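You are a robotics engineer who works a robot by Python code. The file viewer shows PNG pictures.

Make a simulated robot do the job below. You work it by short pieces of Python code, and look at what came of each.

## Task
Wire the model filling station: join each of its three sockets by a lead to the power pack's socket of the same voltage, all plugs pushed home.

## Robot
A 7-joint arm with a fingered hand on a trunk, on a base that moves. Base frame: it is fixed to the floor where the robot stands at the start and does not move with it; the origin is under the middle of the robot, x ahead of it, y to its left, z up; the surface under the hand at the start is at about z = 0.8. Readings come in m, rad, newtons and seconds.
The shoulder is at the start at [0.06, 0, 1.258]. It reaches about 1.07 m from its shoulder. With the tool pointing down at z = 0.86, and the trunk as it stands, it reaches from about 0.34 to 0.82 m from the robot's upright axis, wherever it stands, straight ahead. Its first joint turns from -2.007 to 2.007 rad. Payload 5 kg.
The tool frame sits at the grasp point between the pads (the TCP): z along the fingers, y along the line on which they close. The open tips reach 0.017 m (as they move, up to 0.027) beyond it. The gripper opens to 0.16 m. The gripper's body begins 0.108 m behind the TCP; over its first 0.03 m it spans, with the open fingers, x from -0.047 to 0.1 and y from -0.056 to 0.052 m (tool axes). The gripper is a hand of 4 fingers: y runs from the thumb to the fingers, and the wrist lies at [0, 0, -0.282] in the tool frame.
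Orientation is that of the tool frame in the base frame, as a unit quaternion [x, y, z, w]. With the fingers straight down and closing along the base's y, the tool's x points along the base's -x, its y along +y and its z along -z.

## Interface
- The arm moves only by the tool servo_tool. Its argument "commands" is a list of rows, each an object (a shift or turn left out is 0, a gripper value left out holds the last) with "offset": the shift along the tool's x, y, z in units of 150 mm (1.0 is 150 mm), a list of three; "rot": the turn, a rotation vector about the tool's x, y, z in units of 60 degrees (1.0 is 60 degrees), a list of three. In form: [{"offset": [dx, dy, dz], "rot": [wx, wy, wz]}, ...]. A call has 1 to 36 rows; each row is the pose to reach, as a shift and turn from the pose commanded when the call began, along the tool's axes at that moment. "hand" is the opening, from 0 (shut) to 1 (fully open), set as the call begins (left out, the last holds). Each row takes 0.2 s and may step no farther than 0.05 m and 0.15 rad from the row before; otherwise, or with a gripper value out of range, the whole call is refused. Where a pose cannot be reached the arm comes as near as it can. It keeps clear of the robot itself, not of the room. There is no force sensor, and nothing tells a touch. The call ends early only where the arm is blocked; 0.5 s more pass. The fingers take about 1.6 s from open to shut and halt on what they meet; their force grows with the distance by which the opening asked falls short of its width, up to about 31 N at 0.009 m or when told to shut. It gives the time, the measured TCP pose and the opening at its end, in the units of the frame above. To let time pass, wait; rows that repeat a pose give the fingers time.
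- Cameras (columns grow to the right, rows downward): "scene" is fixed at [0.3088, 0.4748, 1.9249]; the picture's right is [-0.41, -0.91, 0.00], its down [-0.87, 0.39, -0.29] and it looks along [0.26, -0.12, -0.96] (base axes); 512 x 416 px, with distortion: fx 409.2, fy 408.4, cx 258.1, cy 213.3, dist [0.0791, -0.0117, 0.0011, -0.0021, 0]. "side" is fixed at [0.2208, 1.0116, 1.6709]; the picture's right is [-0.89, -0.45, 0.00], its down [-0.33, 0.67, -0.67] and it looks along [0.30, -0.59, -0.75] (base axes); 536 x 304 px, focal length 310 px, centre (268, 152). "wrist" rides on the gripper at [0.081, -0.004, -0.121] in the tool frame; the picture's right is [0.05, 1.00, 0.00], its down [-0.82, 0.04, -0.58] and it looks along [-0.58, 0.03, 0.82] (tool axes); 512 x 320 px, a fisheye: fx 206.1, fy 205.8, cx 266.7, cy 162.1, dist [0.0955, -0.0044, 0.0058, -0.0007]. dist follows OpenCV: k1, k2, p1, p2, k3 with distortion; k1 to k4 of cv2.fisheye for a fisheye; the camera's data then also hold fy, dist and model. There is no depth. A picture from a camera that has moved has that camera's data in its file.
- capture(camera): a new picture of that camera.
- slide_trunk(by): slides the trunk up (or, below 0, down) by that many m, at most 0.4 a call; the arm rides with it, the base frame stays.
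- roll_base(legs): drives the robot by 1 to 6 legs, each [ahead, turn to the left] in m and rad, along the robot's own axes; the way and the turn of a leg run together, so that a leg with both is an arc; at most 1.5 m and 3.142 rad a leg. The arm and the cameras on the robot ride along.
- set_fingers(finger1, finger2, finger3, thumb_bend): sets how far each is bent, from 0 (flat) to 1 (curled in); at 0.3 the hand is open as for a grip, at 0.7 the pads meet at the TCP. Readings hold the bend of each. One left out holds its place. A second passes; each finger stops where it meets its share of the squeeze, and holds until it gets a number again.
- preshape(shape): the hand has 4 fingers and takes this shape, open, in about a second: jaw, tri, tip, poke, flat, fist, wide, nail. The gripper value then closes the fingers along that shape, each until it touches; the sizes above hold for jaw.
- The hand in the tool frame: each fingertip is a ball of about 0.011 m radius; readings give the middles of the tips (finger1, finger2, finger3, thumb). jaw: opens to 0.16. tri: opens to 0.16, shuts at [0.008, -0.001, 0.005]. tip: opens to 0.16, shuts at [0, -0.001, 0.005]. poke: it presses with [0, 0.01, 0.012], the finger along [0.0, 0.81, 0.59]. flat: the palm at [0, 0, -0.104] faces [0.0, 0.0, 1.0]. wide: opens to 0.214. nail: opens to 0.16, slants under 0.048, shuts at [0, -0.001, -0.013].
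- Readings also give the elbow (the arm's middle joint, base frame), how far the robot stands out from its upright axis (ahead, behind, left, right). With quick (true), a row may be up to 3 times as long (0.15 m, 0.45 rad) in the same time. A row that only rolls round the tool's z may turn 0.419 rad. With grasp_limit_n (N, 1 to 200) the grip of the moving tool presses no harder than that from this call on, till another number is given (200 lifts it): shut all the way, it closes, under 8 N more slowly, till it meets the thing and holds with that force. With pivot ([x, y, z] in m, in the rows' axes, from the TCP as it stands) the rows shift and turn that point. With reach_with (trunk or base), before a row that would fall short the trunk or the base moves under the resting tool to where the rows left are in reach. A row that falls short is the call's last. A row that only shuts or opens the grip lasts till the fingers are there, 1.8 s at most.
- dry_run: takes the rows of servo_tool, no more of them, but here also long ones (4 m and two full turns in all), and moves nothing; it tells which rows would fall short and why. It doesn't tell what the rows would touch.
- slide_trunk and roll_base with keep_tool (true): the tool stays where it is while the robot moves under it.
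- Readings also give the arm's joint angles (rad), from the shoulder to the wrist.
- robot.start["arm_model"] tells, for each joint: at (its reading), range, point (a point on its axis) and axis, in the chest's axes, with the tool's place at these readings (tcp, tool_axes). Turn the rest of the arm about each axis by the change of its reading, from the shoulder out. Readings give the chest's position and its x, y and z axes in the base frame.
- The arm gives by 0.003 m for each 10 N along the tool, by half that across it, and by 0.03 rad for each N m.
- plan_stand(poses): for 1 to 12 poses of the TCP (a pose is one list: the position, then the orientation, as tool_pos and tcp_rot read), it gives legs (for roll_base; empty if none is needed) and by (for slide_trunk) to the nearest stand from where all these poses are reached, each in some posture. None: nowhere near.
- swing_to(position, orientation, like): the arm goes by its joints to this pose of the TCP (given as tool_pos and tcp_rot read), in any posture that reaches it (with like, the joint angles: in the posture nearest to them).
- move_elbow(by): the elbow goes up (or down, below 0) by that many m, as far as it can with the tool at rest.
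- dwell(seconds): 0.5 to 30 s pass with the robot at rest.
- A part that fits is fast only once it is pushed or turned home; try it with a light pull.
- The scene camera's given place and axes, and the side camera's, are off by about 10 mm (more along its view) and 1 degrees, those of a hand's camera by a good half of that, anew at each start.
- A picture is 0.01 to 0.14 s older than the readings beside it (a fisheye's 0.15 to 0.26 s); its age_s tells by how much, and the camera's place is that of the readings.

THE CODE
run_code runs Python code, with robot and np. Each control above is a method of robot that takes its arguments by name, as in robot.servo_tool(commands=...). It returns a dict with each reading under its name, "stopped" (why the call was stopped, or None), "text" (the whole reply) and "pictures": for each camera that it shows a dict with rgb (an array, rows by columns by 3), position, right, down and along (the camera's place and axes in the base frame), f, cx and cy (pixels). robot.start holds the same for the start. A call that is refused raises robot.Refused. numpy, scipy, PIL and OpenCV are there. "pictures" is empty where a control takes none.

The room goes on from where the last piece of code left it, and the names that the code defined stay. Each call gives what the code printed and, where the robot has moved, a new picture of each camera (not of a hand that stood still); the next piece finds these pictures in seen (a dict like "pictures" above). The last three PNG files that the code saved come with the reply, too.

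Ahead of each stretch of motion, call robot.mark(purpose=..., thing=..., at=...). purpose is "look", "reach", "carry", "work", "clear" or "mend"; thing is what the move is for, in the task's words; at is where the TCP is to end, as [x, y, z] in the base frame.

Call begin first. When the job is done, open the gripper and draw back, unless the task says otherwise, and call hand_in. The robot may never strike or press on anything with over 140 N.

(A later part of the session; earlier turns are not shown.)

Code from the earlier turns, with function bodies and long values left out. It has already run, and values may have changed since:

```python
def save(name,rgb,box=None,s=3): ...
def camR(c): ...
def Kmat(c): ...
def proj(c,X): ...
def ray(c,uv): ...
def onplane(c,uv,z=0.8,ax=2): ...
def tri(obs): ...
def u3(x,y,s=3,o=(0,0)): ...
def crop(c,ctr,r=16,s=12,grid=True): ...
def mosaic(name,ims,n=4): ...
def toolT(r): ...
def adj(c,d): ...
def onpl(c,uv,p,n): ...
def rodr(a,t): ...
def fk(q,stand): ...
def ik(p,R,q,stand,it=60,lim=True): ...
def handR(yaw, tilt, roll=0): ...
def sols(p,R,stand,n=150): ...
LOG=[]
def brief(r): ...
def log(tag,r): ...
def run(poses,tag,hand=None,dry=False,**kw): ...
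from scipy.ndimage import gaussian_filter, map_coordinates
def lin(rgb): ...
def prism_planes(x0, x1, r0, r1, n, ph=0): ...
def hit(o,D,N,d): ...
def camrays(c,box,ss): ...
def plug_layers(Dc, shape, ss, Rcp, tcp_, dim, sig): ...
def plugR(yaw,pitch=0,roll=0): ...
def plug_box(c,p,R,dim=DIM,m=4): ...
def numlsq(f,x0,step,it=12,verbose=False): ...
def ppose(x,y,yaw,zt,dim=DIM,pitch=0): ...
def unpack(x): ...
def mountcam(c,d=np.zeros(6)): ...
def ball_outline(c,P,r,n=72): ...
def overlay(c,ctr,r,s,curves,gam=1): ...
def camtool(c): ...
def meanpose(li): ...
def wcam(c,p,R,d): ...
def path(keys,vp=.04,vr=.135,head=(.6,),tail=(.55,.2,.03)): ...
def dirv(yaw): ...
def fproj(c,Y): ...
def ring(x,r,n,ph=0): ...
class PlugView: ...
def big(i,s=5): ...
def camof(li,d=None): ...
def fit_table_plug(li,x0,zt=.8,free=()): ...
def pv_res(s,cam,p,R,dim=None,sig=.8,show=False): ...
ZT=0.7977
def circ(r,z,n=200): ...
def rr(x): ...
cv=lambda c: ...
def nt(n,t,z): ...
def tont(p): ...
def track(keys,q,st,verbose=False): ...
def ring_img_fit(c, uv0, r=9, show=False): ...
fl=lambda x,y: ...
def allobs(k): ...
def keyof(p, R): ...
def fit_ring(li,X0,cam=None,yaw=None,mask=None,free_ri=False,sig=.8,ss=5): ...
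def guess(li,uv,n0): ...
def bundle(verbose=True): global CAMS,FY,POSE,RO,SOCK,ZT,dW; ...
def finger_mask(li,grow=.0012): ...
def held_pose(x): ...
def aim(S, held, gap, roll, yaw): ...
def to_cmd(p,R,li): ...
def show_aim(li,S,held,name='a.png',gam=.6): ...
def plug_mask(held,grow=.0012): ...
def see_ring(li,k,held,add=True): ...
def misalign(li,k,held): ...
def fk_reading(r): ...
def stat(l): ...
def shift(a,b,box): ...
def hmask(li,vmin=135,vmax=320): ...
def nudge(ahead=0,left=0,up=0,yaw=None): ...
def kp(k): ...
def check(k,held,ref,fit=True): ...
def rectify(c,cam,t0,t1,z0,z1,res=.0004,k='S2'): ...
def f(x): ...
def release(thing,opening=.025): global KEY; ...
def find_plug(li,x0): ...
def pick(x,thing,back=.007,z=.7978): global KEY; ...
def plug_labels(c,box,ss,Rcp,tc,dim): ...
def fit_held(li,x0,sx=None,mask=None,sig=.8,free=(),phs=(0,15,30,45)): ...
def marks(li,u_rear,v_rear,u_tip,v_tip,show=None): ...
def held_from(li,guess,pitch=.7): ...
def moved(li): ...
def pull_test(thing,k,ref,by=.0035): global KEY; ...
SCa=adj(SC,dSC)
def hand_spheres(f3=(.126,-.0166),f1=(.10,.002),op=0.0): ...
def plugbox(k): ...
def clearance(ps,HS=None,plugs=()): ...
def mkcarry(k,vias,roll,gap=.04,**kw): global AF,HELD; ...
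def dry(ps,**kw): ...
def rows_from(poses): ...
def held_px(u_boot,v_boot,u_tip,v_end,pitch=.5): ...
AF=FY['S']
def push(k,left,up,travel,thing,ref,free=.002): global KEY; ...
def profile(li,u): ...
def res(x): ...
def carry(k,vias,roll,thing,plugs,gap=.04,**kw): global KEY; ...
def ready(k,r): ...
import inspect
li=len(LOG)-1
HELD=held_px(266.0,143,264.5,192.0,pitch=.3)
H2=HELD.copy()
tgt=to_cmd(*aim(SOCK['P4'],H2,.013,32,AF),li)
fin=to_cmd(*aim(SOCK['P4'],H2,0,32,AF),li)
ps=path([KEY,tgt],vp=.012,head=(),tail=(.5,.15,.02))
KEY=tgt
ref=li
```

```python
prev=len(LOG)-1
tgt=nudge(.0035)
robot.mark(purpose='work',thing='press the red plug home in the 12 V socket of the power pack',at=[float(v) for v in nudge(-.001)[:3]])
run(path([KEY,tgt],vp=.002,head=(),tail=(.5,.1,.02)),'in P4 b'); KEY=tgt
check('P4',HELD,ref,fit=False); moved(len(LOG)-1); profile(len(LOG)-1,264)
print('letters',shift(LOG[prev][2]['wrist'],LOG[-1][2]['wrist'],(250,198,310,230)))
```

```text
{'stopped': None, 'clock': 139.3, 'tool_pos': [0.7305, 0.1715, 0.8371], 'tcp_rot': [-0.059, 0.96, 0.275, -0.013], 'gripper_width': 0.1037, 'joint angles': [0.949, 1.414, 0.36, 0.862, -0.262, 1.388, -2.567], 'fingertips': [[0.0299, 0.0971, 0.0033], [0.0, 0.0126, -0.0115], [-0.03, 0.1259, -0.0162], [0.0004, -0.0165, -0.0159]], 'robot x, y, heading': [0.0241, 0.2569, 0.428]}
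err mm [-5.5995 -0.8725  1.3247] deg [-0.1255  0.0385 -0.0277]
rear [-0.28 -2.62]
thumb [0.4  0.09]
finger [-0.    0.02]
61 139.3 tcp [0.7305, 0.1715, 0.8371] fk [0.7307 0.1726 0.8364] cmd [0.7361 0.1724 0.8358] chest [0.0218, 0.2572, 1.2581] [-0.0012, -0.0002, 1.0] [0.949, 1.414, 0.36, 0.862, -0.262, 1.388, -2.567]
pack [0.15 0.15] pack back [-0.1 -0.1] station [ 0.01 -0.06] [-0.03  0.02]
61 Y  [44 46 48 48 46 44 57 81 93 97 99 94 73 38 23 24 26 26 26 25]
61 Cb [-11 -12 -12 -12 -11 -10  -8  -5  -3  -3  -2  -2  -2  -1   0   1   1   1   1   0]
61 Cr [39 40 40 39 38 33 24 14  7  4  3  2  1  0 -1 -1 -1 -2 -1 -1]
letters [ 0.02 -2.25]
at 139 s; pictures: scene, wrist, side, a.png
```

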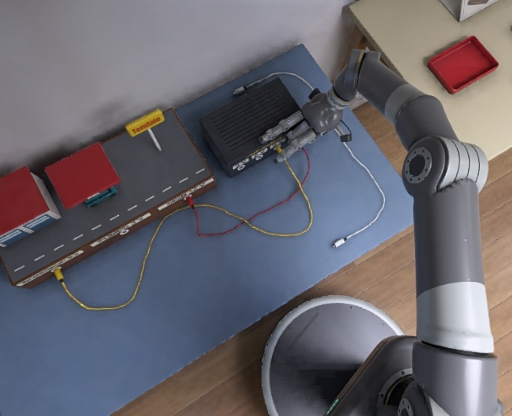

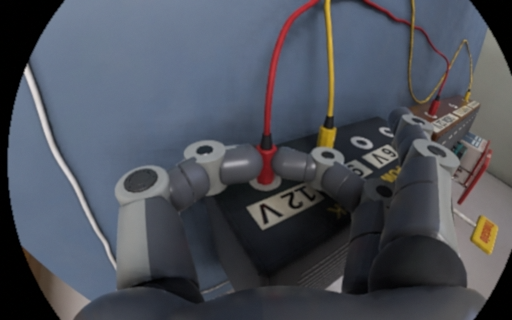

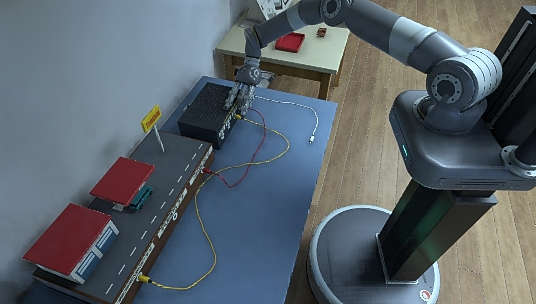

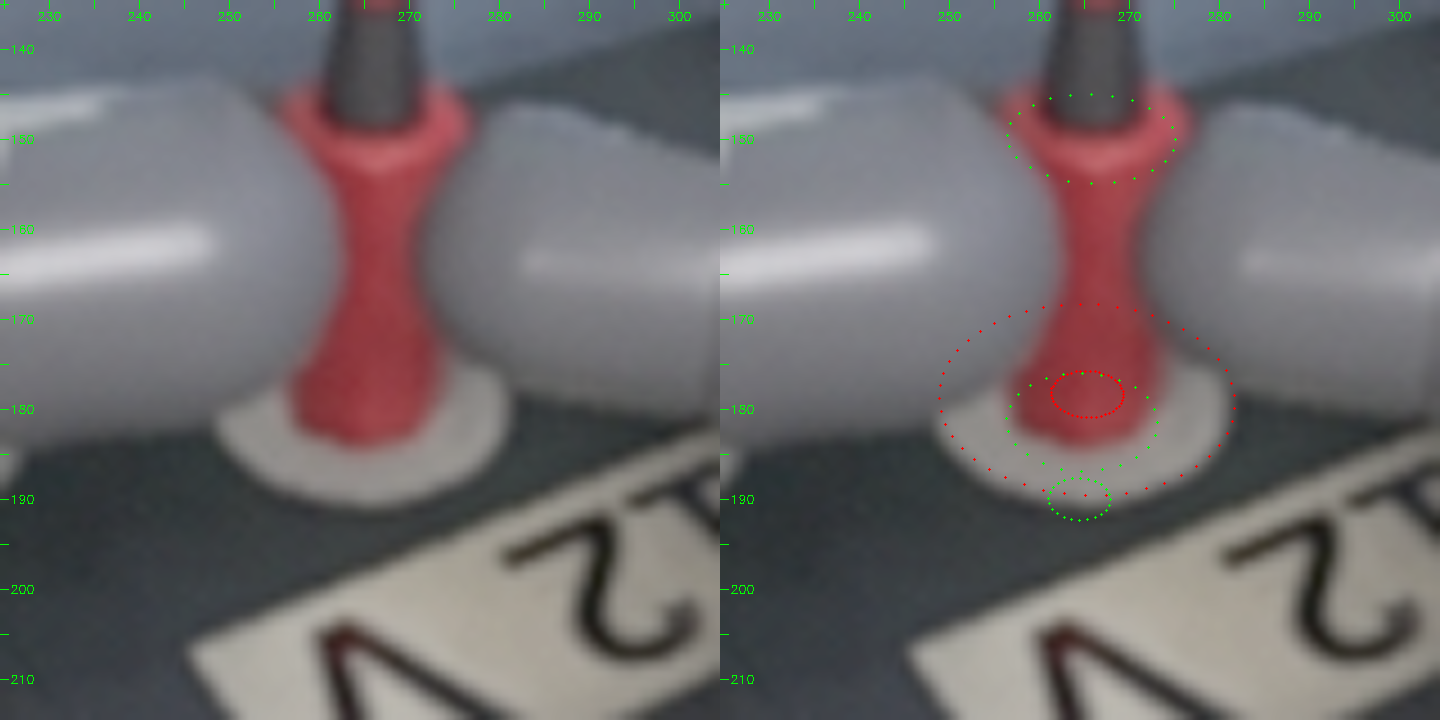

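```python
for l,(t,r,P) in enumerate(LOG): print(l,t,r['clock'],list(P.keys()),end=' | ')
ims=[]
for cam in('scene','side','wrist'):
    a=LOG[60][2][cam]['rgb'].astype(float); b=LOG[61][2][cam]['rgb'].astype(float)
    d=np.clip(128+4*(gaussian_filter(b-a,(1,1,0))),0,255).astype(np.uint8); ims.append(d)
mosaic('a.png',ims,3)
```

```text
0 start 0.0 ['scene', 'wrist', 'side'] | 1 nail 0.9 ['wrist', 'scene', 'side'] | 2 above yR 6.1 ['wrist', 'scene', 'side'] | 3 above yR rest 6.6 ['wrist', 'scene', 'side'] | 4 low over yR 8.1 ['wrist', 'scene', 'side'] | 5 low over yR rest 8.6 ['wrist', 'scene', 'side'] | 6 down yR 9.6 ['wrist', 'scene', 'side'] | 7 shut yR 10.3 ['wrist', 'scene', 'side'] | 8 lift yR 12.3 ['wrist', 'scene', 'side'] | 9 carry mid 17.6 ['wrist', 'scene', 'side'] | 10 base moved 46.0 ['wrist', 'scene', 'side'] | 11 before S3 51.2 ['wrist', 'scene', 'side'] | 12 before S3 f3 52.2 ['wrist', 'scene', 'side'] | 13 at S3 53.8 ['wrist', 'scene', 'side'] | 14 in S3 a 55.2 ['wrist', 'scene', 'side'] | 15 in S3 b 56.3 ['wrist', 'scene', 'side'] | 16 pull S3 57.6 ['wrist', 'scene', 'side'] | 17 pull S3 rest 58.6 ['wrist', 'scene', 'side'] | 18 pull S3 b 59.8 ['wrist', 'scene', 'side'] | 19 clear S3 61.0 ['wrist', 'scene', 'side'] | 20 firm 61.9 ['wrist', 'scene', 'side'] | 21 at S3 again 63.1 ['wrist', 'scene', 'side'] | 22 at S3 f3 64.0 ['wrist', 'scene', 'side'] | 23 in S3 c 65.3 ['wrist', 'scene', 'side'] | 24 in S3 d 66.5 ['wrist', 'scene', 'side'] | 25 in S3 e 68.2 ['wrist', 'scene', 'side'] | 26 in S3 f 69.2 ['wrist', 'scene', 'side'] | 27 pull S3 c 70.4 ['wrist', 'scene', 'side'] | 28 pull S3 d 71.1 ['wrist', 'scene', 'side'] | 29 let go 72.0 ['wrist', 'scene', 'side'] | 30 above yL 78.2 ['wrist', 'scene', 'side'] | 31 down yellow lead, free plug 79.3 ['wrist',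 'scene', 'side'] | 32 shut yellow lead, free plug 80.0 ['wrist', 'scene', 'side'] | 33 lift yL 82.0 ['wrist', 'scene', 'side'] | 34 before P3 88.6 ['wrist', 'scene', 'side'] | 35 before P3 f3 89.5 ['wrist', 'scene', 'side'] | 36 at P3 91.0 ['wrist', 'scene', 'side'] | 37 in P3 92.8 ['wrist', 'scene', 'side'] | 38 in P3 b 93.5 ['wrist', 'scene', 'side'] | 39 pull P3 95.0 ['wrist', 'scene', 'side'] | 40 let go 95.9 ['wrist', 'scene', 'side'] | 41 above rL 102.0 ['wrist', 'scene', 'side'] | 42 down red lead, left plug 103.0 ['wrist', 'scene', 'side'] | 43 shut red lead, left plug 103.7 ['wrist', 'scene', 'side'] | 44 before S1 110.7 ['wrist', 'scene', 'side'] | 45 before S1 f3 111.8 ['wrist', 'scene', 'side'] | 46 firm 112.6 ['wrist', 'scene', 'side'] | 47 before S1 f3 b 114.0 ['wrist', 'scene', 'side'] | 48 at S1 115.2 ['wrist', 'scene', 'side'] | 49 in S1 117.5 ['wrist', 'scene', 'side'] | 50 in S1 b 118.2 ['wrist', 'scene', 'side'] | 51 pull S1 119.6 ['wrist', 'scene', 'side'] | 52 let go 121.1 ['wrist', 'scene', 'side'] | 53 above rR 125.6 ['wrist', 'scene', 'side'] | 54 down red lead, free plug 126.8 ['wrist', 'scene', 'side'] | 55 shut red lead, free plug 127.5 ['wrist', 'scene', 'side'] | 56 before P4 132.4 ['wrist', 'scene', 'side'] | 57 firm 132.9 ['wrist', 'scene', 'side'] | 58 before P4 f3 133.9 ['wrist', 'scene', 'side'] | 59 at P4 135.9 ['wrist', 'scene', 'side'] | 60 in P4 138.2 ['wrist', 'scene', 'side'] | 61 in P4 b 139.3 ['wrist', 'scene', 'side'] |
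at 139 s; pictures: a.png
```

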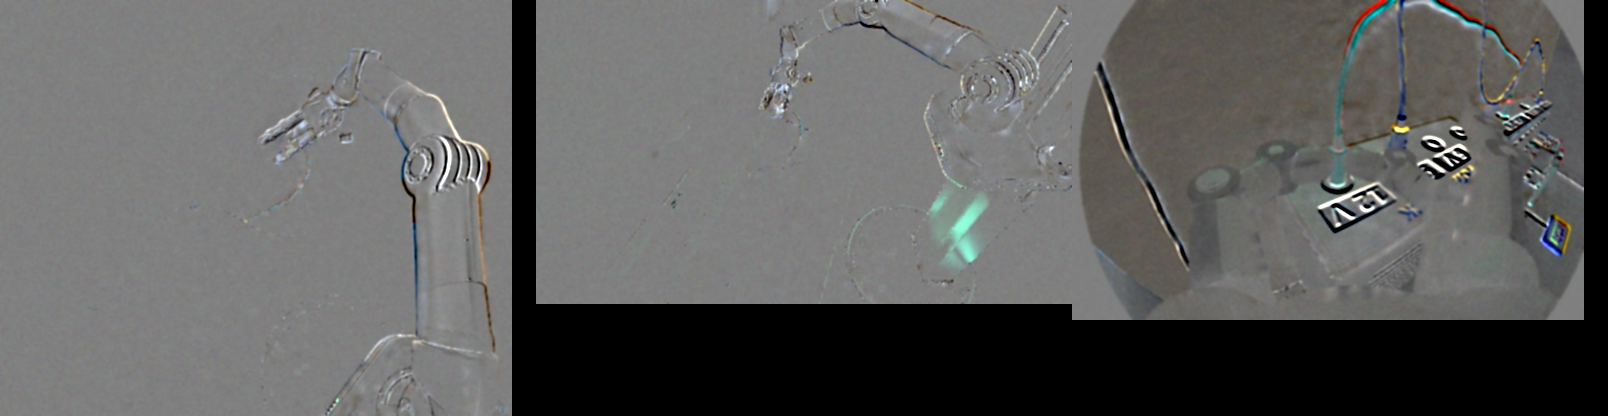

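```python
ims=[overlay(LOG[l][2]['wrist'],(265,177),22,10,[],.6) for l in (24,25,26,28,37,38,39,40,49,50,60,61)]
mosaic('a.png',ims,4)
for l in (24,25,26,27,28,37,38,39,49,50,51,60,61):
    r=LOG[l][1]; print(l,LOG[l][0],r['chest axes'][2],r['gripper_width'])
```

```text
24 in S3 d [-0.0001, 0.0002, 1.0] 0.102
25 in S3 e [-0.0012, -0.0003, 1.0] 0.102
26 in S3 f [-0.0014, -0.0006, 1.0] 0.1021
27 pull S3 c [0.0003, 0.0005, 1.0] 0.102
28 pull S3 d [0.0006, 0.0006, 1.0] 0.1019
37 in P3 [-0.001, -0.0001, 1.0] 0.1087
38 in P3 b [-0.0015, -0.0002, 1.0] 0.1086
39 pull P3 [0.0008, -0.0002, 1.0] 0.1087
49 in S1 [-0.0007, -0.0002, 1.0] 0.1121
50 in S1 b [-0.001, -0.0003, 1.0] 0.1121
51 pull S1 [0.0009, 0.0002, 1.0] 0.1121
60 in P4 [-0.0007, -0.0001, 1.0] 0.1038
61 in P4 b [-0.0012, -0.0002, 1.0] 0.1037
at 139 s; pictures: a.png
```

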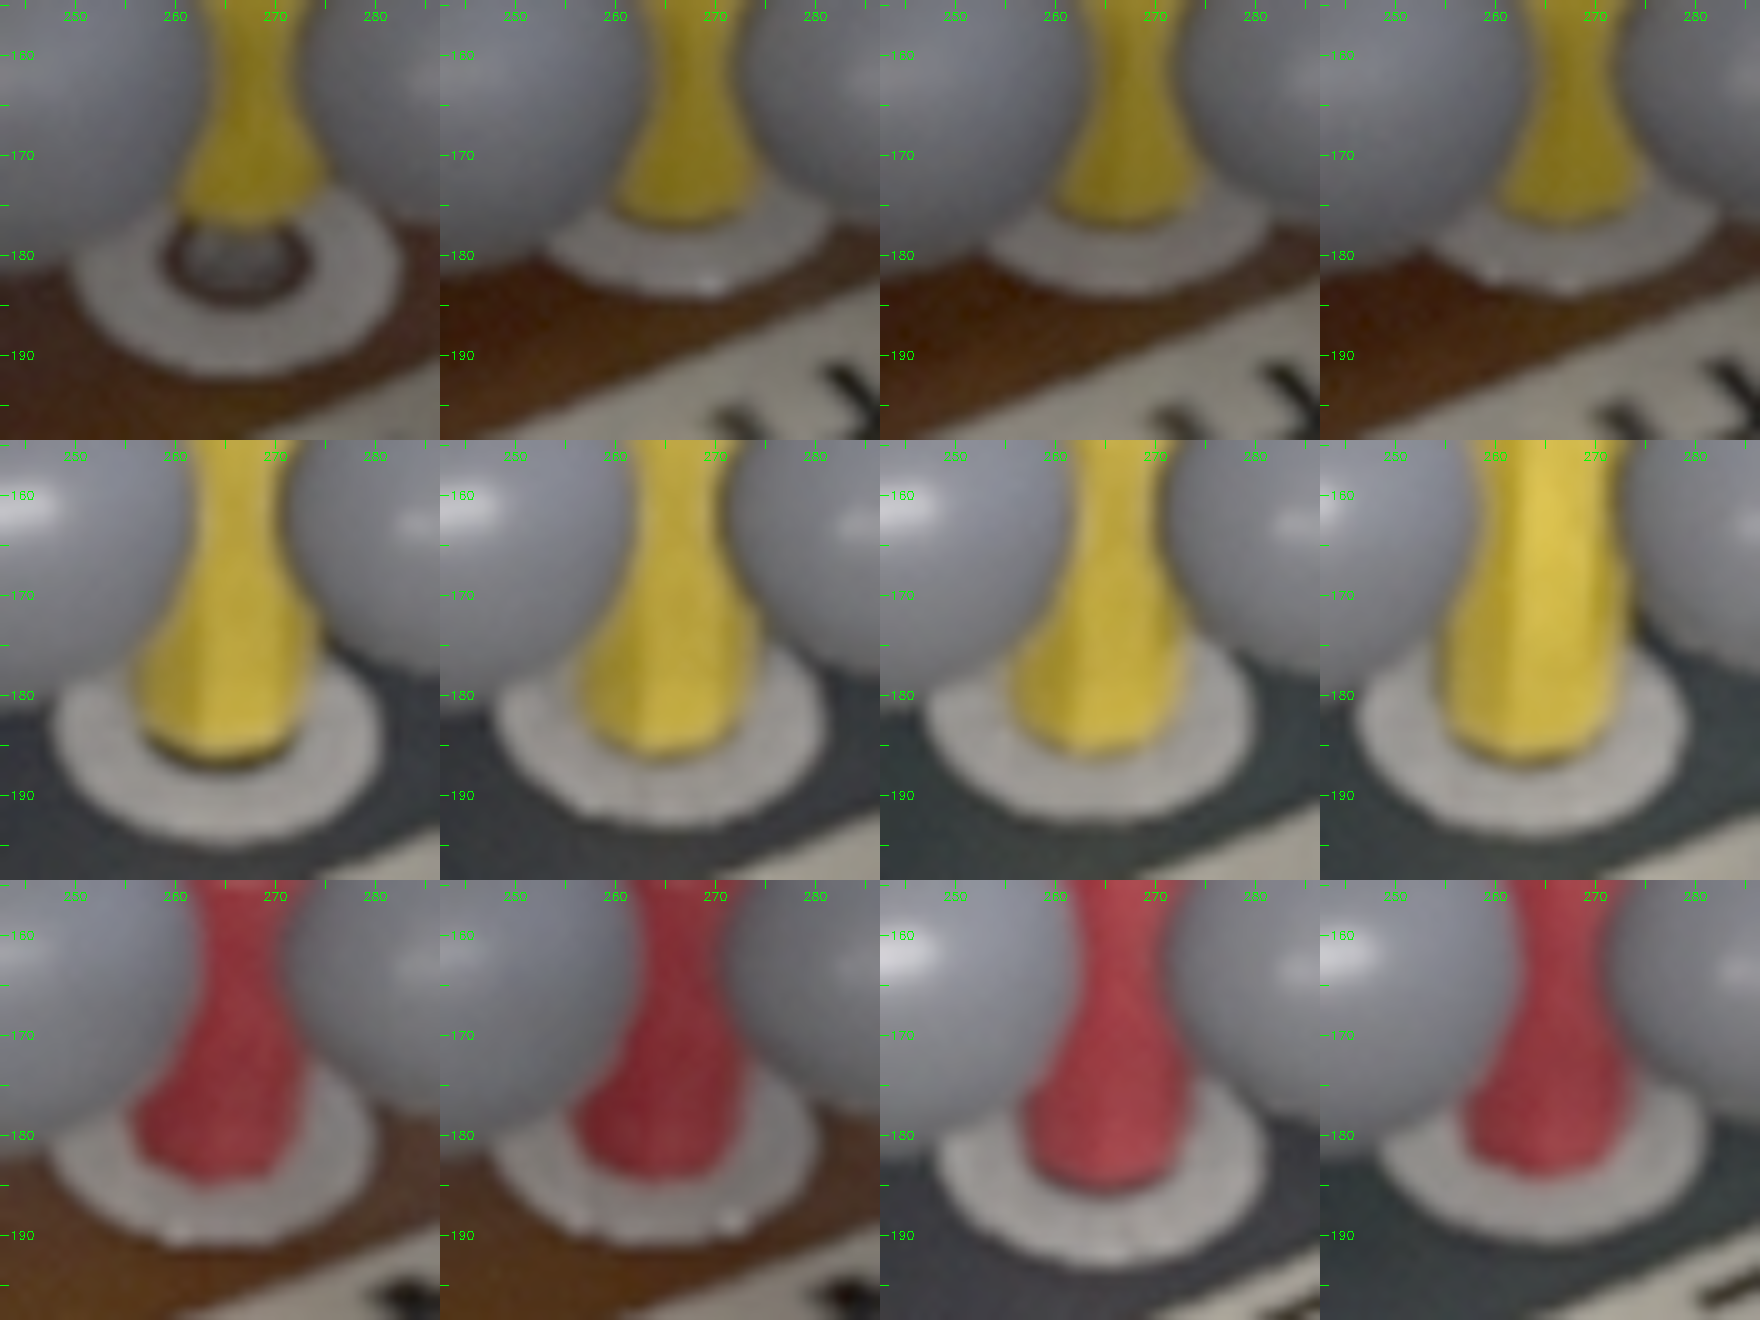

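```python
pull_test('red plug in the 12 V socket of the power pack','P4',ref); profile(len(LOG)-1,264)
```

```text
{'stopped': None, 'clock': 140.6, 'tool_pos': [0.7287, 0.1718, 0.8364], 'tcp_rot': [-0.062, 0.96, 0.275, -0.011], 'gripper_width': 0.1037, 'joint angles': [0.958, 1.401, 0.363, 0.888, -0.257, 1.368, -2.569], 'fingertips': [[0.0299, 0.0971, 0.0033], [0.0, 0.0126, -0.0115], [-0.03, 0.1259, -0.0162], [0.0004, -0.0165, -0.0159]], 'robot x, y, heading': [0.0244, 0.257, 0.43]}
err mm [2.1344 0.7261 0.6247] deg [-0.1075 -0.2761  0.2387]
rear [-0.27 -1.64]
thumb [0.41 0.11]
finger [-0.05  0.04]
62 140.6 tcp [0.7287, 0.1718, 0.8364] fk [0.7284 0.1719 0.8362] cmd [0.7266 0.1711 0.8358] chest [0.0224, 0.2579, 1.2579] [0.0004, 0.0, 1.0] [0.958, 1.401, 0.363, 0.888, -0.257, 1.368, -2.569]
letters [-0.43  1.09]
62 Y  [ 46  47  48  49  49  49  47  58  82  99 106 110 105  80  43  24  24  27  26  26]
62 Cb [-11 -12 -12 -12 -12 -11 -10  -8  -6  -4  -3  -3  -2  -1  -1   0   1   1   1   1]
62 Cr [40 40 41 41 40 38 33 24 13  7  4  3  2  1  1  0 -1 -1 -1 -1]
at 141 s; pictures: scene, wrist, side, a.png
```

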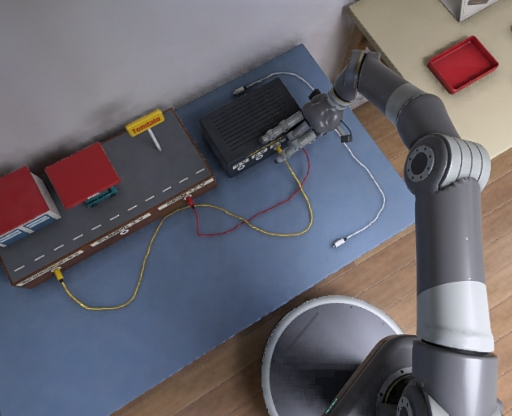

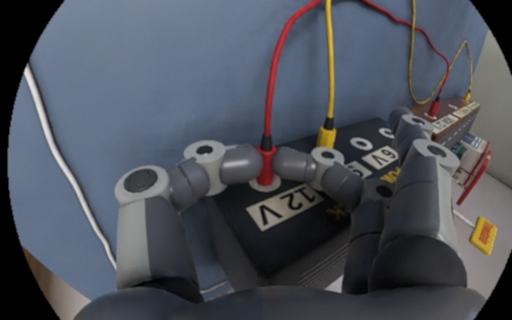

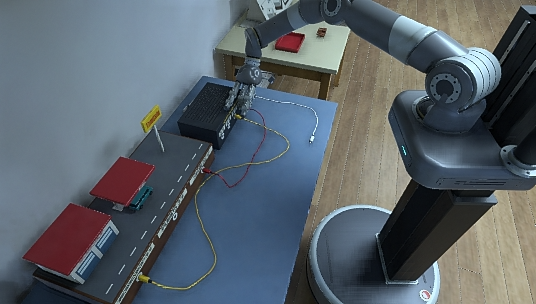

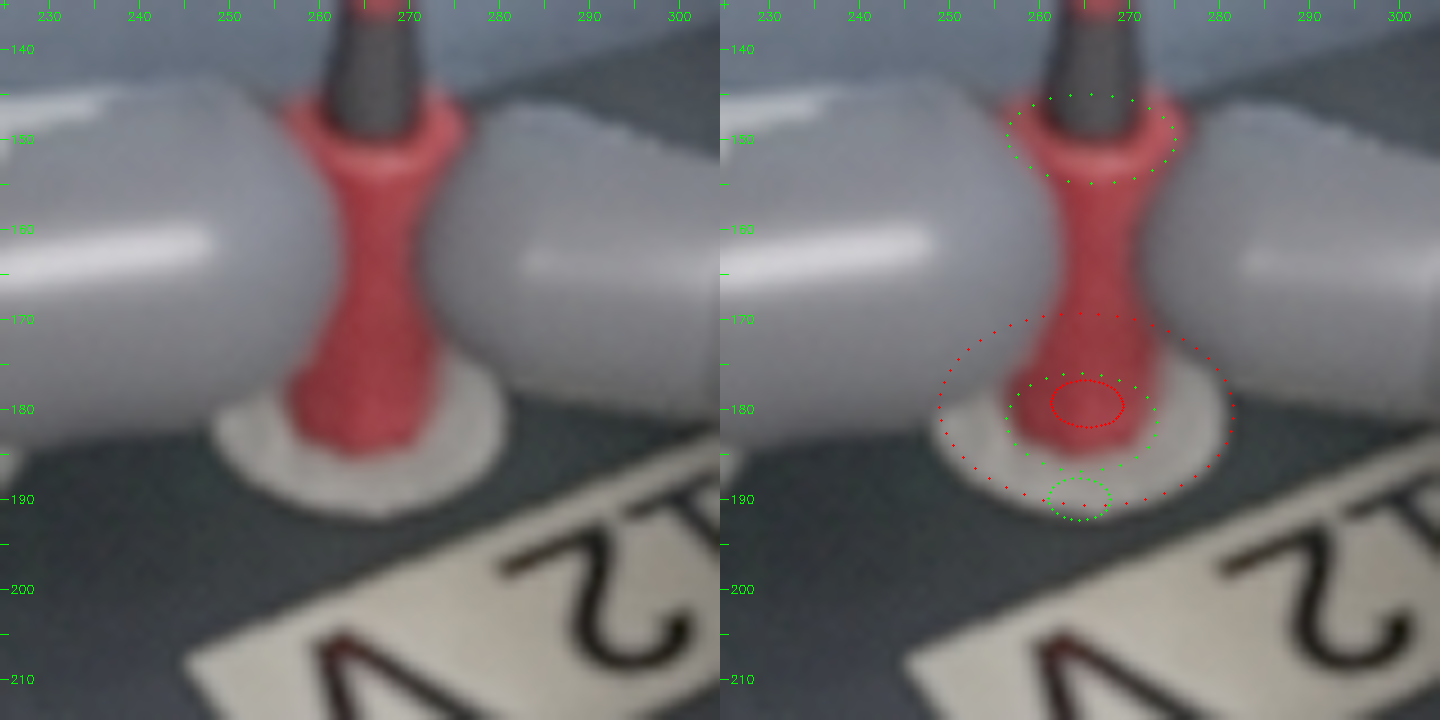

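```python
import types
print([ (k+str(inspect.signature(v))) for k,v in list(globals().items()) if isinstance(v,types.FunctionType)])
am=robot.start['arm_model']; print(am if len(str(am))<2500 else str(am)[:2500])
save('a.png',LOG[-1][2]['scene']['rgb'],box=(150,30,440,290),s=5)
save('b.png',LOG[-1][2]['side']['rgb'],box=(160,60,350,200),s=7)
```

```text
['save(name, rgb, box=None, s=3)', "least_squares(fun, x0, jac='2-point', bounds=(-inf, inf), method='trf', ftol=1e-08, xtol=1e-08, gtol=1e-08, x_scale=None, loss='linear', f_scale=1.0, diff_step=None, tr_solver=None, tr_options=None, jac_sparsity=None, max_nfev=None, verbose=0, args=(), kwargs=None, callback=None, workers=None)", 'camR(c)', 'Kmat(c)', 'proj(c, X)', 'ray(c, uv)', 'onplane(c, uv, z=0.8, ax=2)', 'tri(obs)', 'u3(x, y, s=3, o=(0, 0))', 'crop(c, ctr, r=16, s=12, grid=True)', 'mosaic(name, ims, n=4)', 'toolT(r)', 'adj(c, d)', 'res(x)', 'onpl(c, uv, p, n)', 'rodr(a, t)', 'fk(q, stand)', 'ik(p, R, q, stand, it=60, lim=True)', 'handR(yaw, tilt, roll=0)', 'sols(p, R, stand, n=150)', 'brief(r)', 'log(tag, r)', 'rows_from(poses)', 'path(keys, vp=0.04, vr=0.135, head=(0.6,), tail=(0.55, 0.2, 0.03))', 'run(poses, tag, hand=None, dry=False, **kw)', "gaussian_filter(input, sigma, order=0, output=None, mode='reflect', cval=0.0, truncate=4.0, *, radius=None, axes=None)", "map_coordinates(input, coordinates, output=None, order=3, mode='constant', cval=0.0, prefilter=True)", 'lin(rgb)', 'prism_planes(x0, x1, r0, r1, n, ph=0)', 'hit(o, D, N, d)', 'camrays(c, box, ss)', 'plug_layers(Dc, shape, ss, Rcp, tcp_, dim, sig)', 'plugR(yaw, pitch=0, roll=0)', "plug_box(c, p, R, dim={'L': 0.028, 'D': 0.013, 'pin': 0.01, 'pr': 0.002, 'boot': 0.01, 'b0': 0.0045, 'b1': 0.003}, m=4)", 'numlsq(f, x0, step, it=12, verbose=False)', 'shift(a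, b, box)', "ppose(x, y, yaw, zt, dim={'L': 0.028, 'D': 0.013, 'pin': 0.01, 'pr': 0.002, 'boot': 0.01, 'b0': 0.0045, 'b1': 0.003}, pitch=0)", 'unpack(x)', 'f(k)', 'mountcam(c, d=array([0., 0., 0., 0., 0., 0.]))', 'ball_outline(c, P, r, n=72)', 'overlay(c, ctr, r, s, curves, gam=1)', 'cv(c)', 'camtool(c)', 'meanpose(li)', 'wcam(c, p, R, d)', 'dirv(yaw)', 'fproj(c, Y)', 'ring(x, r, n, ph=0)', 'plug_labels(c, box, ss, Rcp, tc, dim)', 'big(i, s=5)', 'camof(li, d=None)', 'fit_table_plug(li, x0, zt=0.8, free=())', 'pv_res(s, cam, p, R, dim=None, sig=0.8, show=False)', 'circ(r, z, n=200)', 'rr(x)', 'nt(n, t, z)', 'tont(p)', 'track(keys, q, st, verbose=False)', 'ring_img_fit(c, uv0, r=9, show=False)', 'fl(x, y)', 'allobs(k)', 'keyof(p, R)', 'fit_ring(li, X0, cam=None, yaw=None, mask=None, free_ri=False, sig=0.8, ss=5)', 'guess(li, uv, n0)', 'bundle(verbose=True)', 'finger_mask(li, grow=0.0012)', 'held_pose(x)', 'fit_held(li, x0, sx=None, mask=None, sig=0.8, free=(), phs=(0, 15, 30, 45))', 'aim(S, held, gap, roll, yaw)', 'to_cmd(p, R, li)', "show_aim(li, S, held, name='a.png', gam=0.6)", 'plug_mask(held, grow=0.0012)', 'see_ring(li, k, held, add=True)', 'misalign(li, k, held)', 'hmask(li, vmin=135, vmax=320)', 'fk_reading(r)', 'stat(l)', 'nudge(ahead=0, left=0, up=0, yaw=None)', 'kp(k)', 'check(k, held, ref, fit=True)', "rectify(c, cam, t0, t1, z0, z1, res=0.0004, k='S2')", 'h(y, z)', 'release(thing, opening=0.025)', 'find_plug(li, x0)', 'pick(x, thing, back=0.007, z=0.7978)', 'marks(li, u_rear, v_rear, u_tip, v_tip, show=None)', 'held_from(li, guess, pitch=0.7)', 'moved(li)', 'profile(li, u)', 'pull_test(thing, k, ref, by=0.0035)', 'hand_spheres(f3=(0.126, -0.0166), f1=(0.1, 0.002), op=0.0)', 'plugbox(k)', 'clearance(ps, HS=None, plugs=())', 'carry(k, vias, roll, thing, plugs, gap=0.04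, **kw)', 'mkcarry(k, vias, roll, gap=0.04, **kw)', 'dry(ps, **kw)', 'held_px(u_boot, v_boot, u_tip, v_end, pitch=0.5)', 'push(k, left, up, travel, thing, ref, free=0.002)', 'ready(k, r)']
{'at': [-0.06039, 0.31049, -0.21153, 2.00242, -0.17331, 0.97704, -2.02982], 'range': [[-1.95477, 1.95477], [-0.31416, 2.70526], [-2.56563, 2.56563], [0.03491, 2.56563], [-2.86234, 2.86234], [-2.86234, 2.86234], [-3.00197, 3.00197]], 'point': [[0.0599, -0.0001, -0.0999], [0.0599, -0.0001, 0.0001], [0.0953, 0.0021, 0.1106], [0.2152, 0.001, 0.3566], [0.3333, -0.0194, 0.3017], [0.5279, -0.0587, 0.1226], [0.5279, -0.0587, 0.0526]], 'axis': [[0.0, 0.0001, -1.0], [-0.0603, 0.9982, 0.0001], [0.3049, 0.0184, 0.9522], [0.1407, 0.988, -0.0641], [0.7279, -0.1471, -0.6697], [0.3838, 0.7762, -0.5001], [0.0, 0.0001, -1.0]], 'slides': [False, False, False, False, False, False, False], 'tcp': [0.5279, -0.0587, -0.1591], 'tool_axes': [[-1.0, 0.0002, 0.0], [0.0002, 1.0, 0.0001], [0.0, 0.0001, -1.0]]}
at 141 s; pictures: a.png, b.png
```

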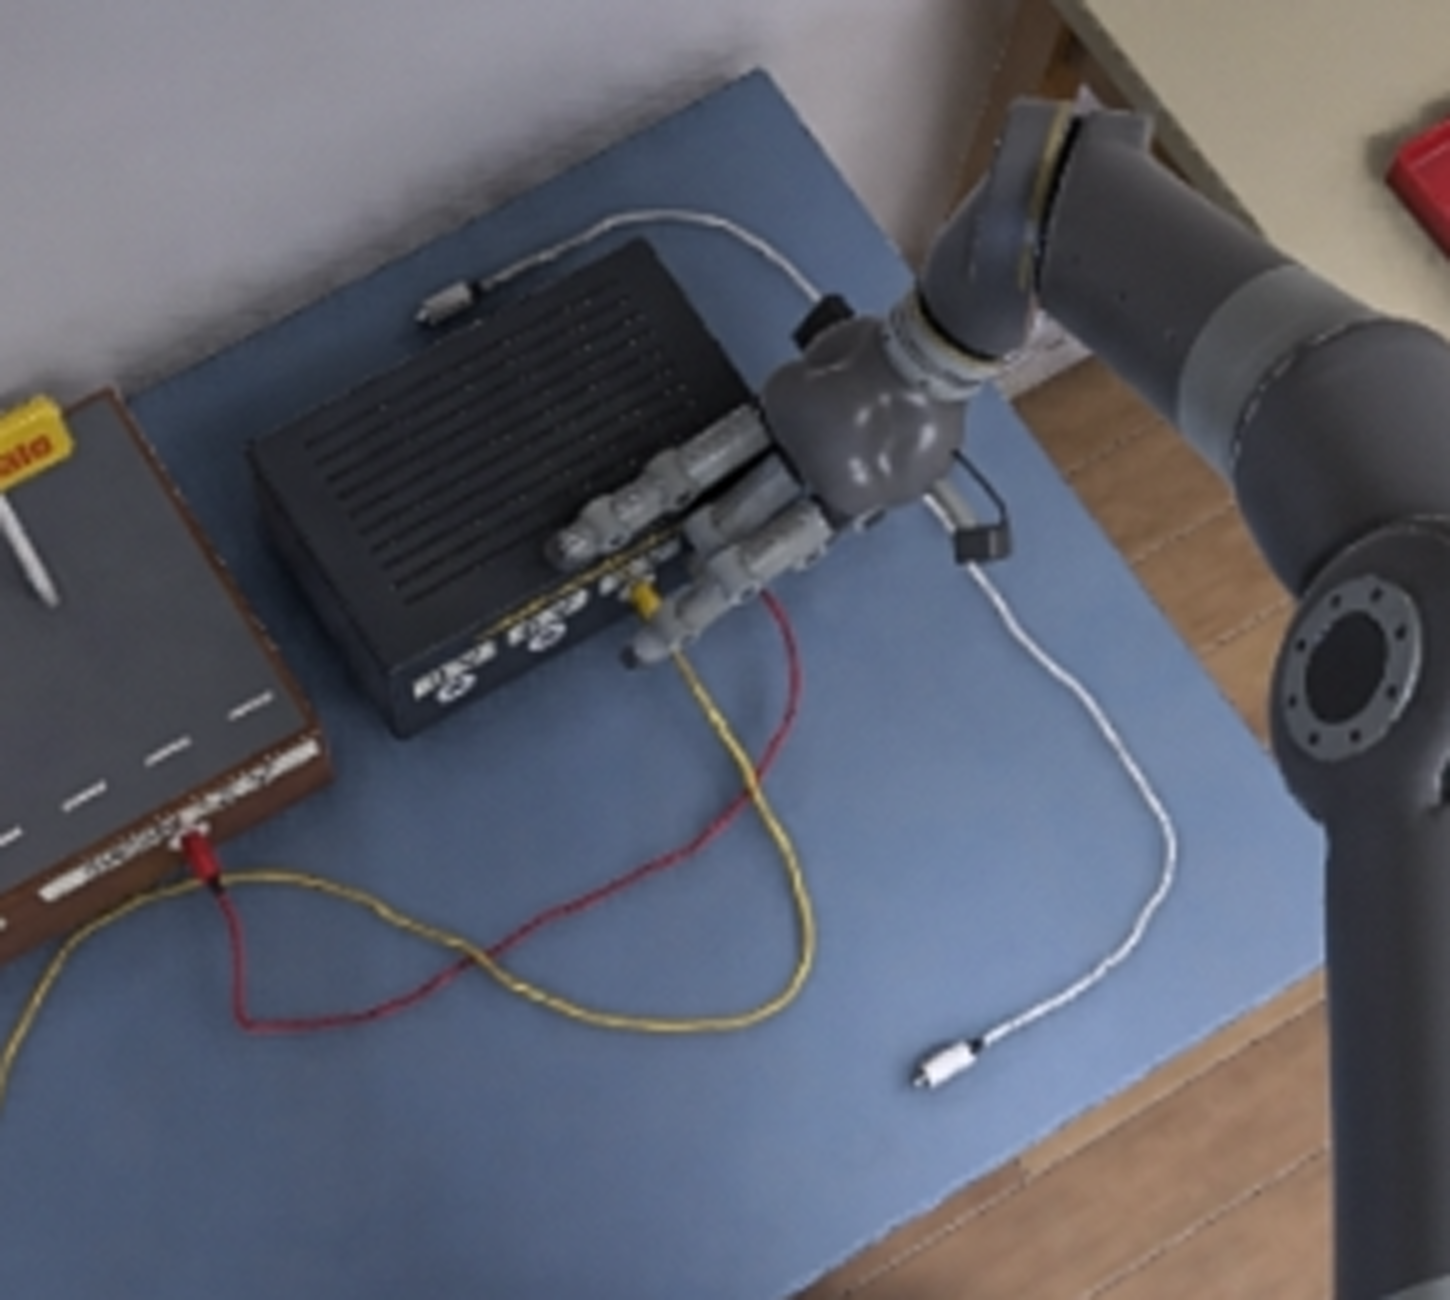

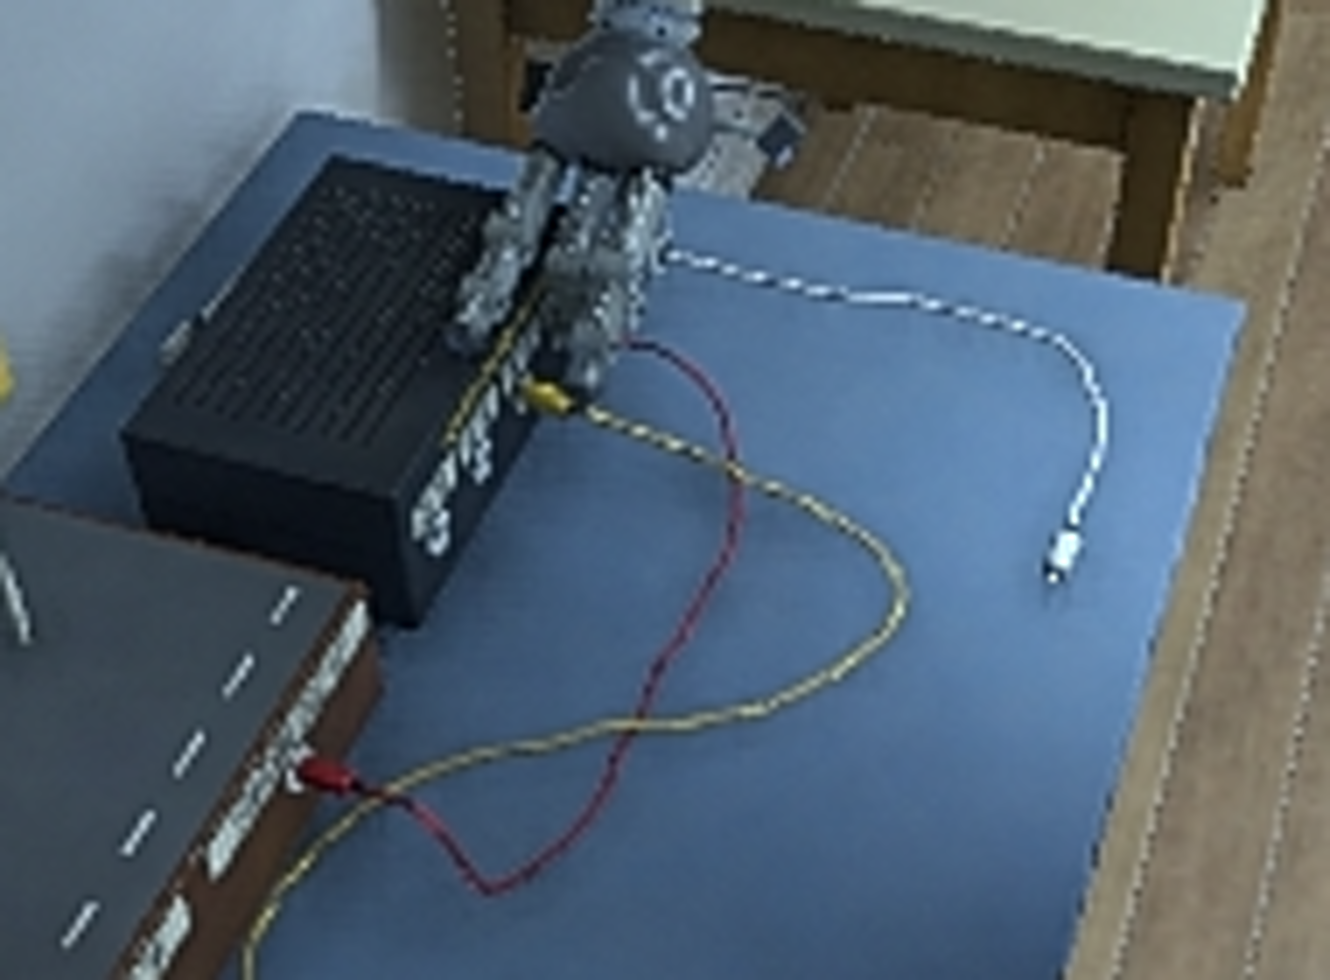

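```python
def sc5(pts,z=.002): 
    return onplane(SCa,[((x+.5)/5-.5+150,(y+.5)/5-.5+30) for x,y in pts],ZT+z)
Wc=sc5([(985,1040),(1060,1000),(1120,955),(1160,895),(1172,850),(1150,800),(1100,720),(1070,683),(1020,635),(975,570),(935,505),(818,297),(770,250),(720,222),(660,214),(610,222),(560,250),(485,287)])
print(tont(Wc)[:,:2].round(3), np.linalg.norm(np.diff(Wc,axis=0),axis=1).sum())
pn=sc5([(972,1050),(922,1076)],.0065); print('wN',pn.mean(0),tont(pn),np.degrees(np.arctan2(*(pn[1]-pn[0])[1::-1])))
pf=sc5([(470,293),(427,314)],.0065); print('wF',pf.mean(0),tont(pf))
print('red',tont(sc5([(765,595),(790,640),(797,690),(770,760),(700,845),(550,915),(400,1003),(250,1026)]))[:,:2].round(3))
print('yellow',tont(sc5([(750,770),(790,860),(810,940),(790,1000),(700,1028),(580,1015),(470,950),(300,878)]))[:,:2].round(3))
for l in (2,30,41,53,55): print(l,LOG[l][1]['joint angles'],np.round(keyof(*toolT(LOG[l][1])),3))
```

```text
[[ 0.446  0.095]
 [ 0.444  0.047]
 [ 0.448  0.004]
 [ 0.465 -0.036]
 [ 0.483 -0.057]
 [ 0.514 -0.064]
 [ 0.569 -0.067]
 [ 0.596 -0.066]
 [ 0.636 -0.058]
 [ 0.684 -0.059]
 [ 0.731 -0.062]
 [ 0.884 -0.078]
 [ 0.926 -0.07 ]
 [ 0.959 -0.054]
 [ 0.983 -0.025]
 [ 0.994  0.004]
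 [ 0.993  0.041]
 [ 0.995  0.093]] 0.8031861350500775
wN [0.4258 0.1797 0.8051] [[0.4449 0.1059 0.8051]
 [0.4468 0.1376 0.8051]] 94.04996091827307
wF [0.97   0.2497 0.8051] [[0.994  0.1044 0.8051]
 [0.9951 0.1341 0.8051]]
red [[0.735 0.056]
 [0.703 0.058]
 [0.675 0.072]
 [0.646 0.108]
 [0.624 0.17 ]
 [0.632 0.265]
 [0.632 0.363]
 [0.663 0.441]]
yellow [[0.647 0.122]
 [0.59  0.131]
 [0.544 0.147]
 [0.521 0.176]
 [0.533 0.227]
 [0.574 0.281]
 [0.638 0.314]
 [0.724 0.376]]
2 [-0.461, 0.794, -0.62, 2.164, 0.859, 0.59, 0.305] [   0.486   -0.04     0.891 -170.596    0.124    0.105]
30 [-1.038, 1.178, -0.808, 1.758, 0.955, 0.935, 1.283] [   0.434    0.689    0.835 -176.449    0.233    0.107]
41 [-0.618, 0.974, -0.667, 2.173, 1.216, 0.635, 0.548] [   0.45     0.451    0.835 -171.976    0.122    0.106]
53 [0.628, 0.876, -0.271, 1.974, 0.504, 0.429, -1.051] [  0.509   0.082   0.838 -90.648  -0.244   0.08 ]
55 [0.656, 0.969, -0.22, 1.932, 0.548, 0.361, -1.038] [  0.512   0.089   0.799 -91.135  -0.244   0.079]
at 141 s; pictures: none, as the robot has not moved
```

```python
r=LOG[-1][1]; print(r['chest position'],r['robot x, y, heading'])
R_=handR(*KEY[3:]); k0=nudge(.003); k1=list(np.r_[np.array(k0[:3])-R_[:,2]*.03-dirv(AF)*.012,k0[3:]])
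wN=np.array([.4255,.1797,96.]); g=np.r_[wN[:2],.835]-dirv(wN[2])*.006
keys=[KEY,k1,[*nt(.66,.05,.93),20,0,15],[*nt(.50,.10,.90),75,0,0],[*g,wN[2],0,0]]
ps=path(keys,head=(.3,.6)); 
print(robot.dry_run(commands=rows_from(ps))['text'])
ps2=ps+path([keys[-1],[g[0],g[1],.7978,wN[2],0,0]],vp=.02,head=(),tail=())
print(robot.dry_run(commands=rows_from(ps2))['text'])
```

```text
[0.0224, 0.2579, 1.2579] [0.0244, 0.257, 0.43]
every row is in reach
fingertips at the last pose, as now bent (base frame): [[0.332, 0.134, 0.832], [0.414, 0.172, 0.847], [0.297, 0.19, 0.851], [0.442, 0.175, 0.85]]
every row is in reach
fingertips at the last pose, as now bent (base frame): [[0.332, 0.134, 0.795], [0.414, 0.172, 0.81], [0.297, 0.19, 0.814], [0.442, 0.175, 0.813]]
at 141 s; pictures: scene, wrist, side
```

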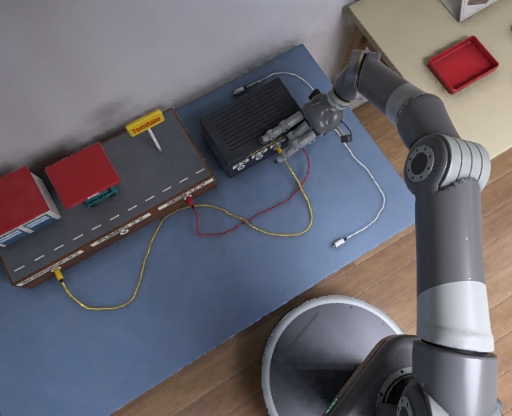

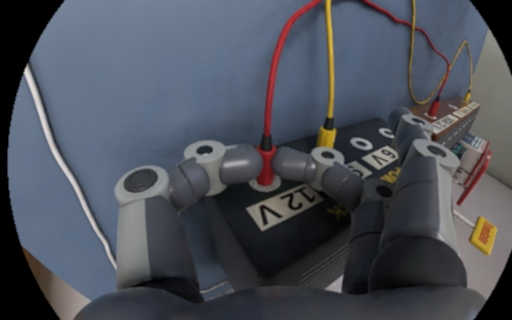

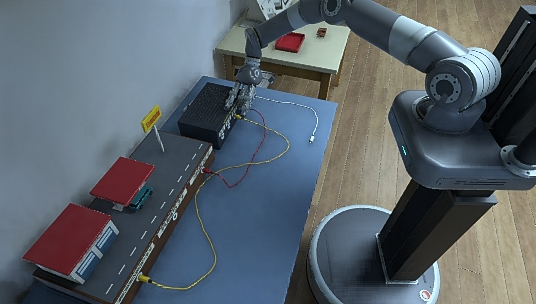

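```python
st=(0.0224,0.2575,0.43,1.258); q0=np.array(LOG[-1][1]['joint angles'])
T=track(keys+[[g[0],g[1],.7978,wN[2],0,0]],q0,st); print(T[::2].round(2))
def ropesim(handpath,mu=.6,mp=.012,rho=.02,speed=.18,dt=.002,it=25):
    # table-frame PBD rope
    W=tont(Wc); W[:,2]=ZT+.002; s=np.r_[0,np.cumsum(np.linalg.norm(np.diff(W,axis=0),axis=1))]; N=33
    u=np.linspace(0,s[-1],N); X=np.stack([np.interp(u,s,W[:,i]) for i in range(3)],1); X=np.r_[X,[X[-1]+[0,.025,0]]]
    L=np.linalg.norm(np.diff(X,axis=0),axis=1); m=np.full(N+1,rho*L.mean()); m[-1]=mp; w=1/m; w[0]=0
    H=np.array([X[0]]+list(handpath)); hs=np.r_[0,np.cumsum(np.linalg.norm(np.diff(H,axis=0),axis=1))]
    V=np.zeros_like(X); out=[]; nst=int((hs[-1]/speed+.5)/dt); z0=ZT+.002; j=1
    for k in range(nst):
        d=min(k*dt*speed,hs[-1]); V[:,2]-=9.81*dt; V*=.995; P=X+V*dt; P[0]=[np.interp(d,hs,H[:,i]) for i in range(3)]
        lam=np.zeros(N+1)
        D=np.diff(P,axis=0)
        for _ in range(3):
            D=np.diff(P,axis=0); l=np.linalg.norm(D,axis=1); n=D/l[:,None]
            A=np.diag(w[:-1]+w[1:]); off=-w[1:-1]*(n[:-1]*n[1:]).sum(1); A+=np.diag(off,1)+np.diag(off,-1)
            la=np.linalg.solve(A+np.eye(N)*1e-3,l-L); F=n*la[:,None]; P[:-1]+=w[:-1,None]*F; P[1:]-=w[1:,None]*F
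            on=(P[:,2]<z0)&(P[:,0]>.389)&(P[:,1]>-.14)&(P[:,2]>z0-.02); pen=np.where(on,z0-P[:,2],0); P[:,2]+=pen
            dx=P[:,:2]-X[:,:2]; nd=np.linalg.norm(dx,axis=1)+1e-12; P[:,:2]-=dx*np.minimum(1,mu*pen/nd)[:,None]*(w>0)[:,None]
            lo,hi=np.array([.76,.021]),np.array([.927,.3]); ins=(P[:,:2]>lo).all(1)&(P[:,:2]<hi).all(1)&(P[:,2]<.9)
            for i in np.where(ins)[0]:
                c=[P[i,0]-lo[0],P[i,1]-lo[1],hi[0]-P[i,0],.9-P[i,2]]; a=int(np.argmin(c))
                if a==0:P[i,0]=lo[0]
                elif a==1:P[i,1]=lo[1]
                elif a==2:P[i,0]=hi[0]
                else:P[i,2]=.9
        V=(P-X)/dt; X=P
        if j<len(hs) and d>=hs[j]: out.append(X.copy()); j+=1
    out.append(X.copy()); return out
for mp in(.004,.012):
    hp=[(.44,.08,.88),(.42,.02,1.05),(.38,-.02,1.2),(.34,-.02,1.3),(.32,0,1.38),(.34,.15,1.36),(.45,.4,1.15),(.62,.6,.92),(.68,.61,.84)]
    o=ropesim(hp,mp=mp)
    for h,X in zip(hp,o): print(h,X[-1].round(3),'dir',round(np.degrees(np.arctan2(*(X[-1]-X[-3])[1::-1]))),'minn',X[:,0].min().round(2),'mint',X[:,1].min().round(2))
    print()
```

```text
[[ 1.    1.37  0.39  0.92 -0.3   1.39 -2.57  0.  ]
 [ 1.05  1.11  0.42  1.25 -0.4   1.24 -2.49  0.  ]
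 [ 1.06  0.93  0.43  1.54 -0.51  1.04 -2.45  0.  ]
 [ 1.09  0.83  0.46  1.78 -0.64  0.86 -2.46  0.  ]
 [ 1.12  0.76  0.49  1.97 -0.77  0.69 -2.48  0.  ]
 [ 1.16  0.73  0.51  2.13 -0.92  0.56 -2.52  0.  ]
 [ 1.17  0.73  0.49  2.25 -1.09  0.45 -2.57  0.  ]
 [ 0.99  0.82  0.26  2.29 -1.37  0.22 -2.37  0.  ]
 [ 0.81  0.88  0.08  2.25 -1.5   0.07 -2.11  0.  ]]
(0.44, 0.08, 0.88) [0.995 0.118 0.801] dir 89 minn 0.44 mint -0.08
(0.42, 0.02, 1.05) [0.995 0.117 0.801] dir 89 minn 0.42 mint -0.07
(0.38, -0.02, 1.2) [0.989 0.108 0.801] dir 50 minn 0.38 mint -0.02
(0.34, -0.02, 1.3) [0.948 0.052 0.801] dir 55 minn 0.34 mint -0.02
(0.32, 0, 1.38) [0.741 0.004 0.801] dir 2 minn 0.32 mint -0.01
(0.34, 0.15, 1.36) [0.683 0.001 0.801] dir 1 minn 0.34 mint -0.0
(0.45, 0.4, 1.15) [0.682 0.001 0.801] dir 1 minn 0.42 mint -0.0
(0.62, 0.6, 0.92) [0.679 0.001 0.801] dir 1 minn 0.46 mint 0.0
(0.68, 0.61, 0.84) [0.679 0.001 0.801] dir 0 minn 0.47 mint 0.0

(0.44, 0.08, 0.88) [0.995 0.118 0.801] dir 89 minn 0.44 mint -0.08
(0.42, 0.02, 1.05) [0.995 0.118 0.801] dir 89 minn 0.42 mint -0.07
(0.38, -0.02, 1.2) [0.992 0.113 0.801] dir 49 minn 0.38 mint -0.02
(0.34, -0.02, 1.3) [0.957 0.067 0.801] dir 54 minn 0.34 mint -0.02
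(0.32, 0, 1.38) [0.817 0.004 0.801] dir 4 minn 0.32 mint -0.01
(0.34, 0.15, 1.36) [0.778 0.002 0.801] dir -2 minn 0.34 mint 0.0
(0.45, 0.4, 1.15) [0.778 0.002 0.801] dir -3 minn 0.45 mint 0.0
(0.62, 0.6, 0.92) [0.777 0.002 0.801] dir -6 minn 0.51 mint 0.0
(0.68, 0.61, 0.84) [0.776 0.002 0.801] dir -6 minn 0.51 mint 0.0
at 141 s; pictures: none, as the robot has not moved
```

```python
k1=release('red plug in the 12 V socket of the power pack'); lrel=len(LOG)-1
keys=[KEY,k1,[*nt(.66,.05,.93),20,0,15],[*nt(.50,.10,.90),75,0,0],[*g,wN[2],0,0]]
ps=path(keys,head=(.3,.6)); clearance(ps,hand_spheres(op=.012),['P3']); assert dry(ps)
robot.mark(purpose='reach',thing='white lead, near plug',at=[float(v) for v in g])
r=run(ps,'above wN'); KEY=keys[-1]
li=len(LOG)-1; x,im=find_plug(li,wN)
mosaic('a.png',[overlay(LOG[lrel][2]['wrist'],(265,177),22,10,[],.6),overlay(LOG[40][2]['wrist'],(265,177),22,10,[],.6),overlay(LOG[52][2]['wrist'],(265,177),22,10,[],.6)],3)
save('b.png',im,s=6)
```

```text
{'stopped': None, 'clock': 141.5, 'tool_pos': [0.73, 0.1703, 0.836], 'tcp_rot': [-0.061, 0.96, 0.275, -0.012], 'gripper_width': 0.016, 'joint angles': [0.955, 1.407, 0.361, 0.874, -0.258, 1.377, -2.569], 'fingertips': [[0.0302, 0.1002, 0.002], [0.0001, 0.0179, -0.0122], [-0.03, 0.1259, -0.0162], [-0.0001, -0.022, -0.0144]], 'robot x, y, heading': [0.0242, 0.2569, 0.428]}
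err mm [ 0.4618 -1.1788  0.2247] deg [-0.1158 -0.1346  0.1604]
{'pack': (np.float64(12.2), 0), 'station': (np.float64(153.7), 0), 'buildings': (np.float64(328.2), 0), 'sign': (np.float64(224.6), 0), 'table': (np.float64(21.9), 0), 'P3': (np.float64(34.2), 0)}
18 every row is in reach
{'stopped': None, 'clock': 145.5, 'tool_pos': [0.427, 0.173, 0.8367], 'tcp_rot': [0.743, -0.669, -0.001, -0.001], 'gripper_width': 0.0255, 'joint angles': [0.874, 0.784, 0.145, 2.297, -1.028, 0.138, -2.634], 'fingertips': [[0.0299, 0.1245, -0.0149], [-0.0005, 0.0227, -0.0118], [-0.0294, 0.1253, -0.015], [0.0004, -0.0248, -0.0137]], 'robot x, y, heading': [0.0242, 0.2569, 0.43]}
err mm [ 0.8728 -0.7329  1.7   ] deg [0.1619 0.0085 0.    ]
plug [ 0.4253  0.1807 97.4239] [0.4455 0.1229] 6.4
at 146 s; pictures: scene, wrist, side, a.png, b.png
```

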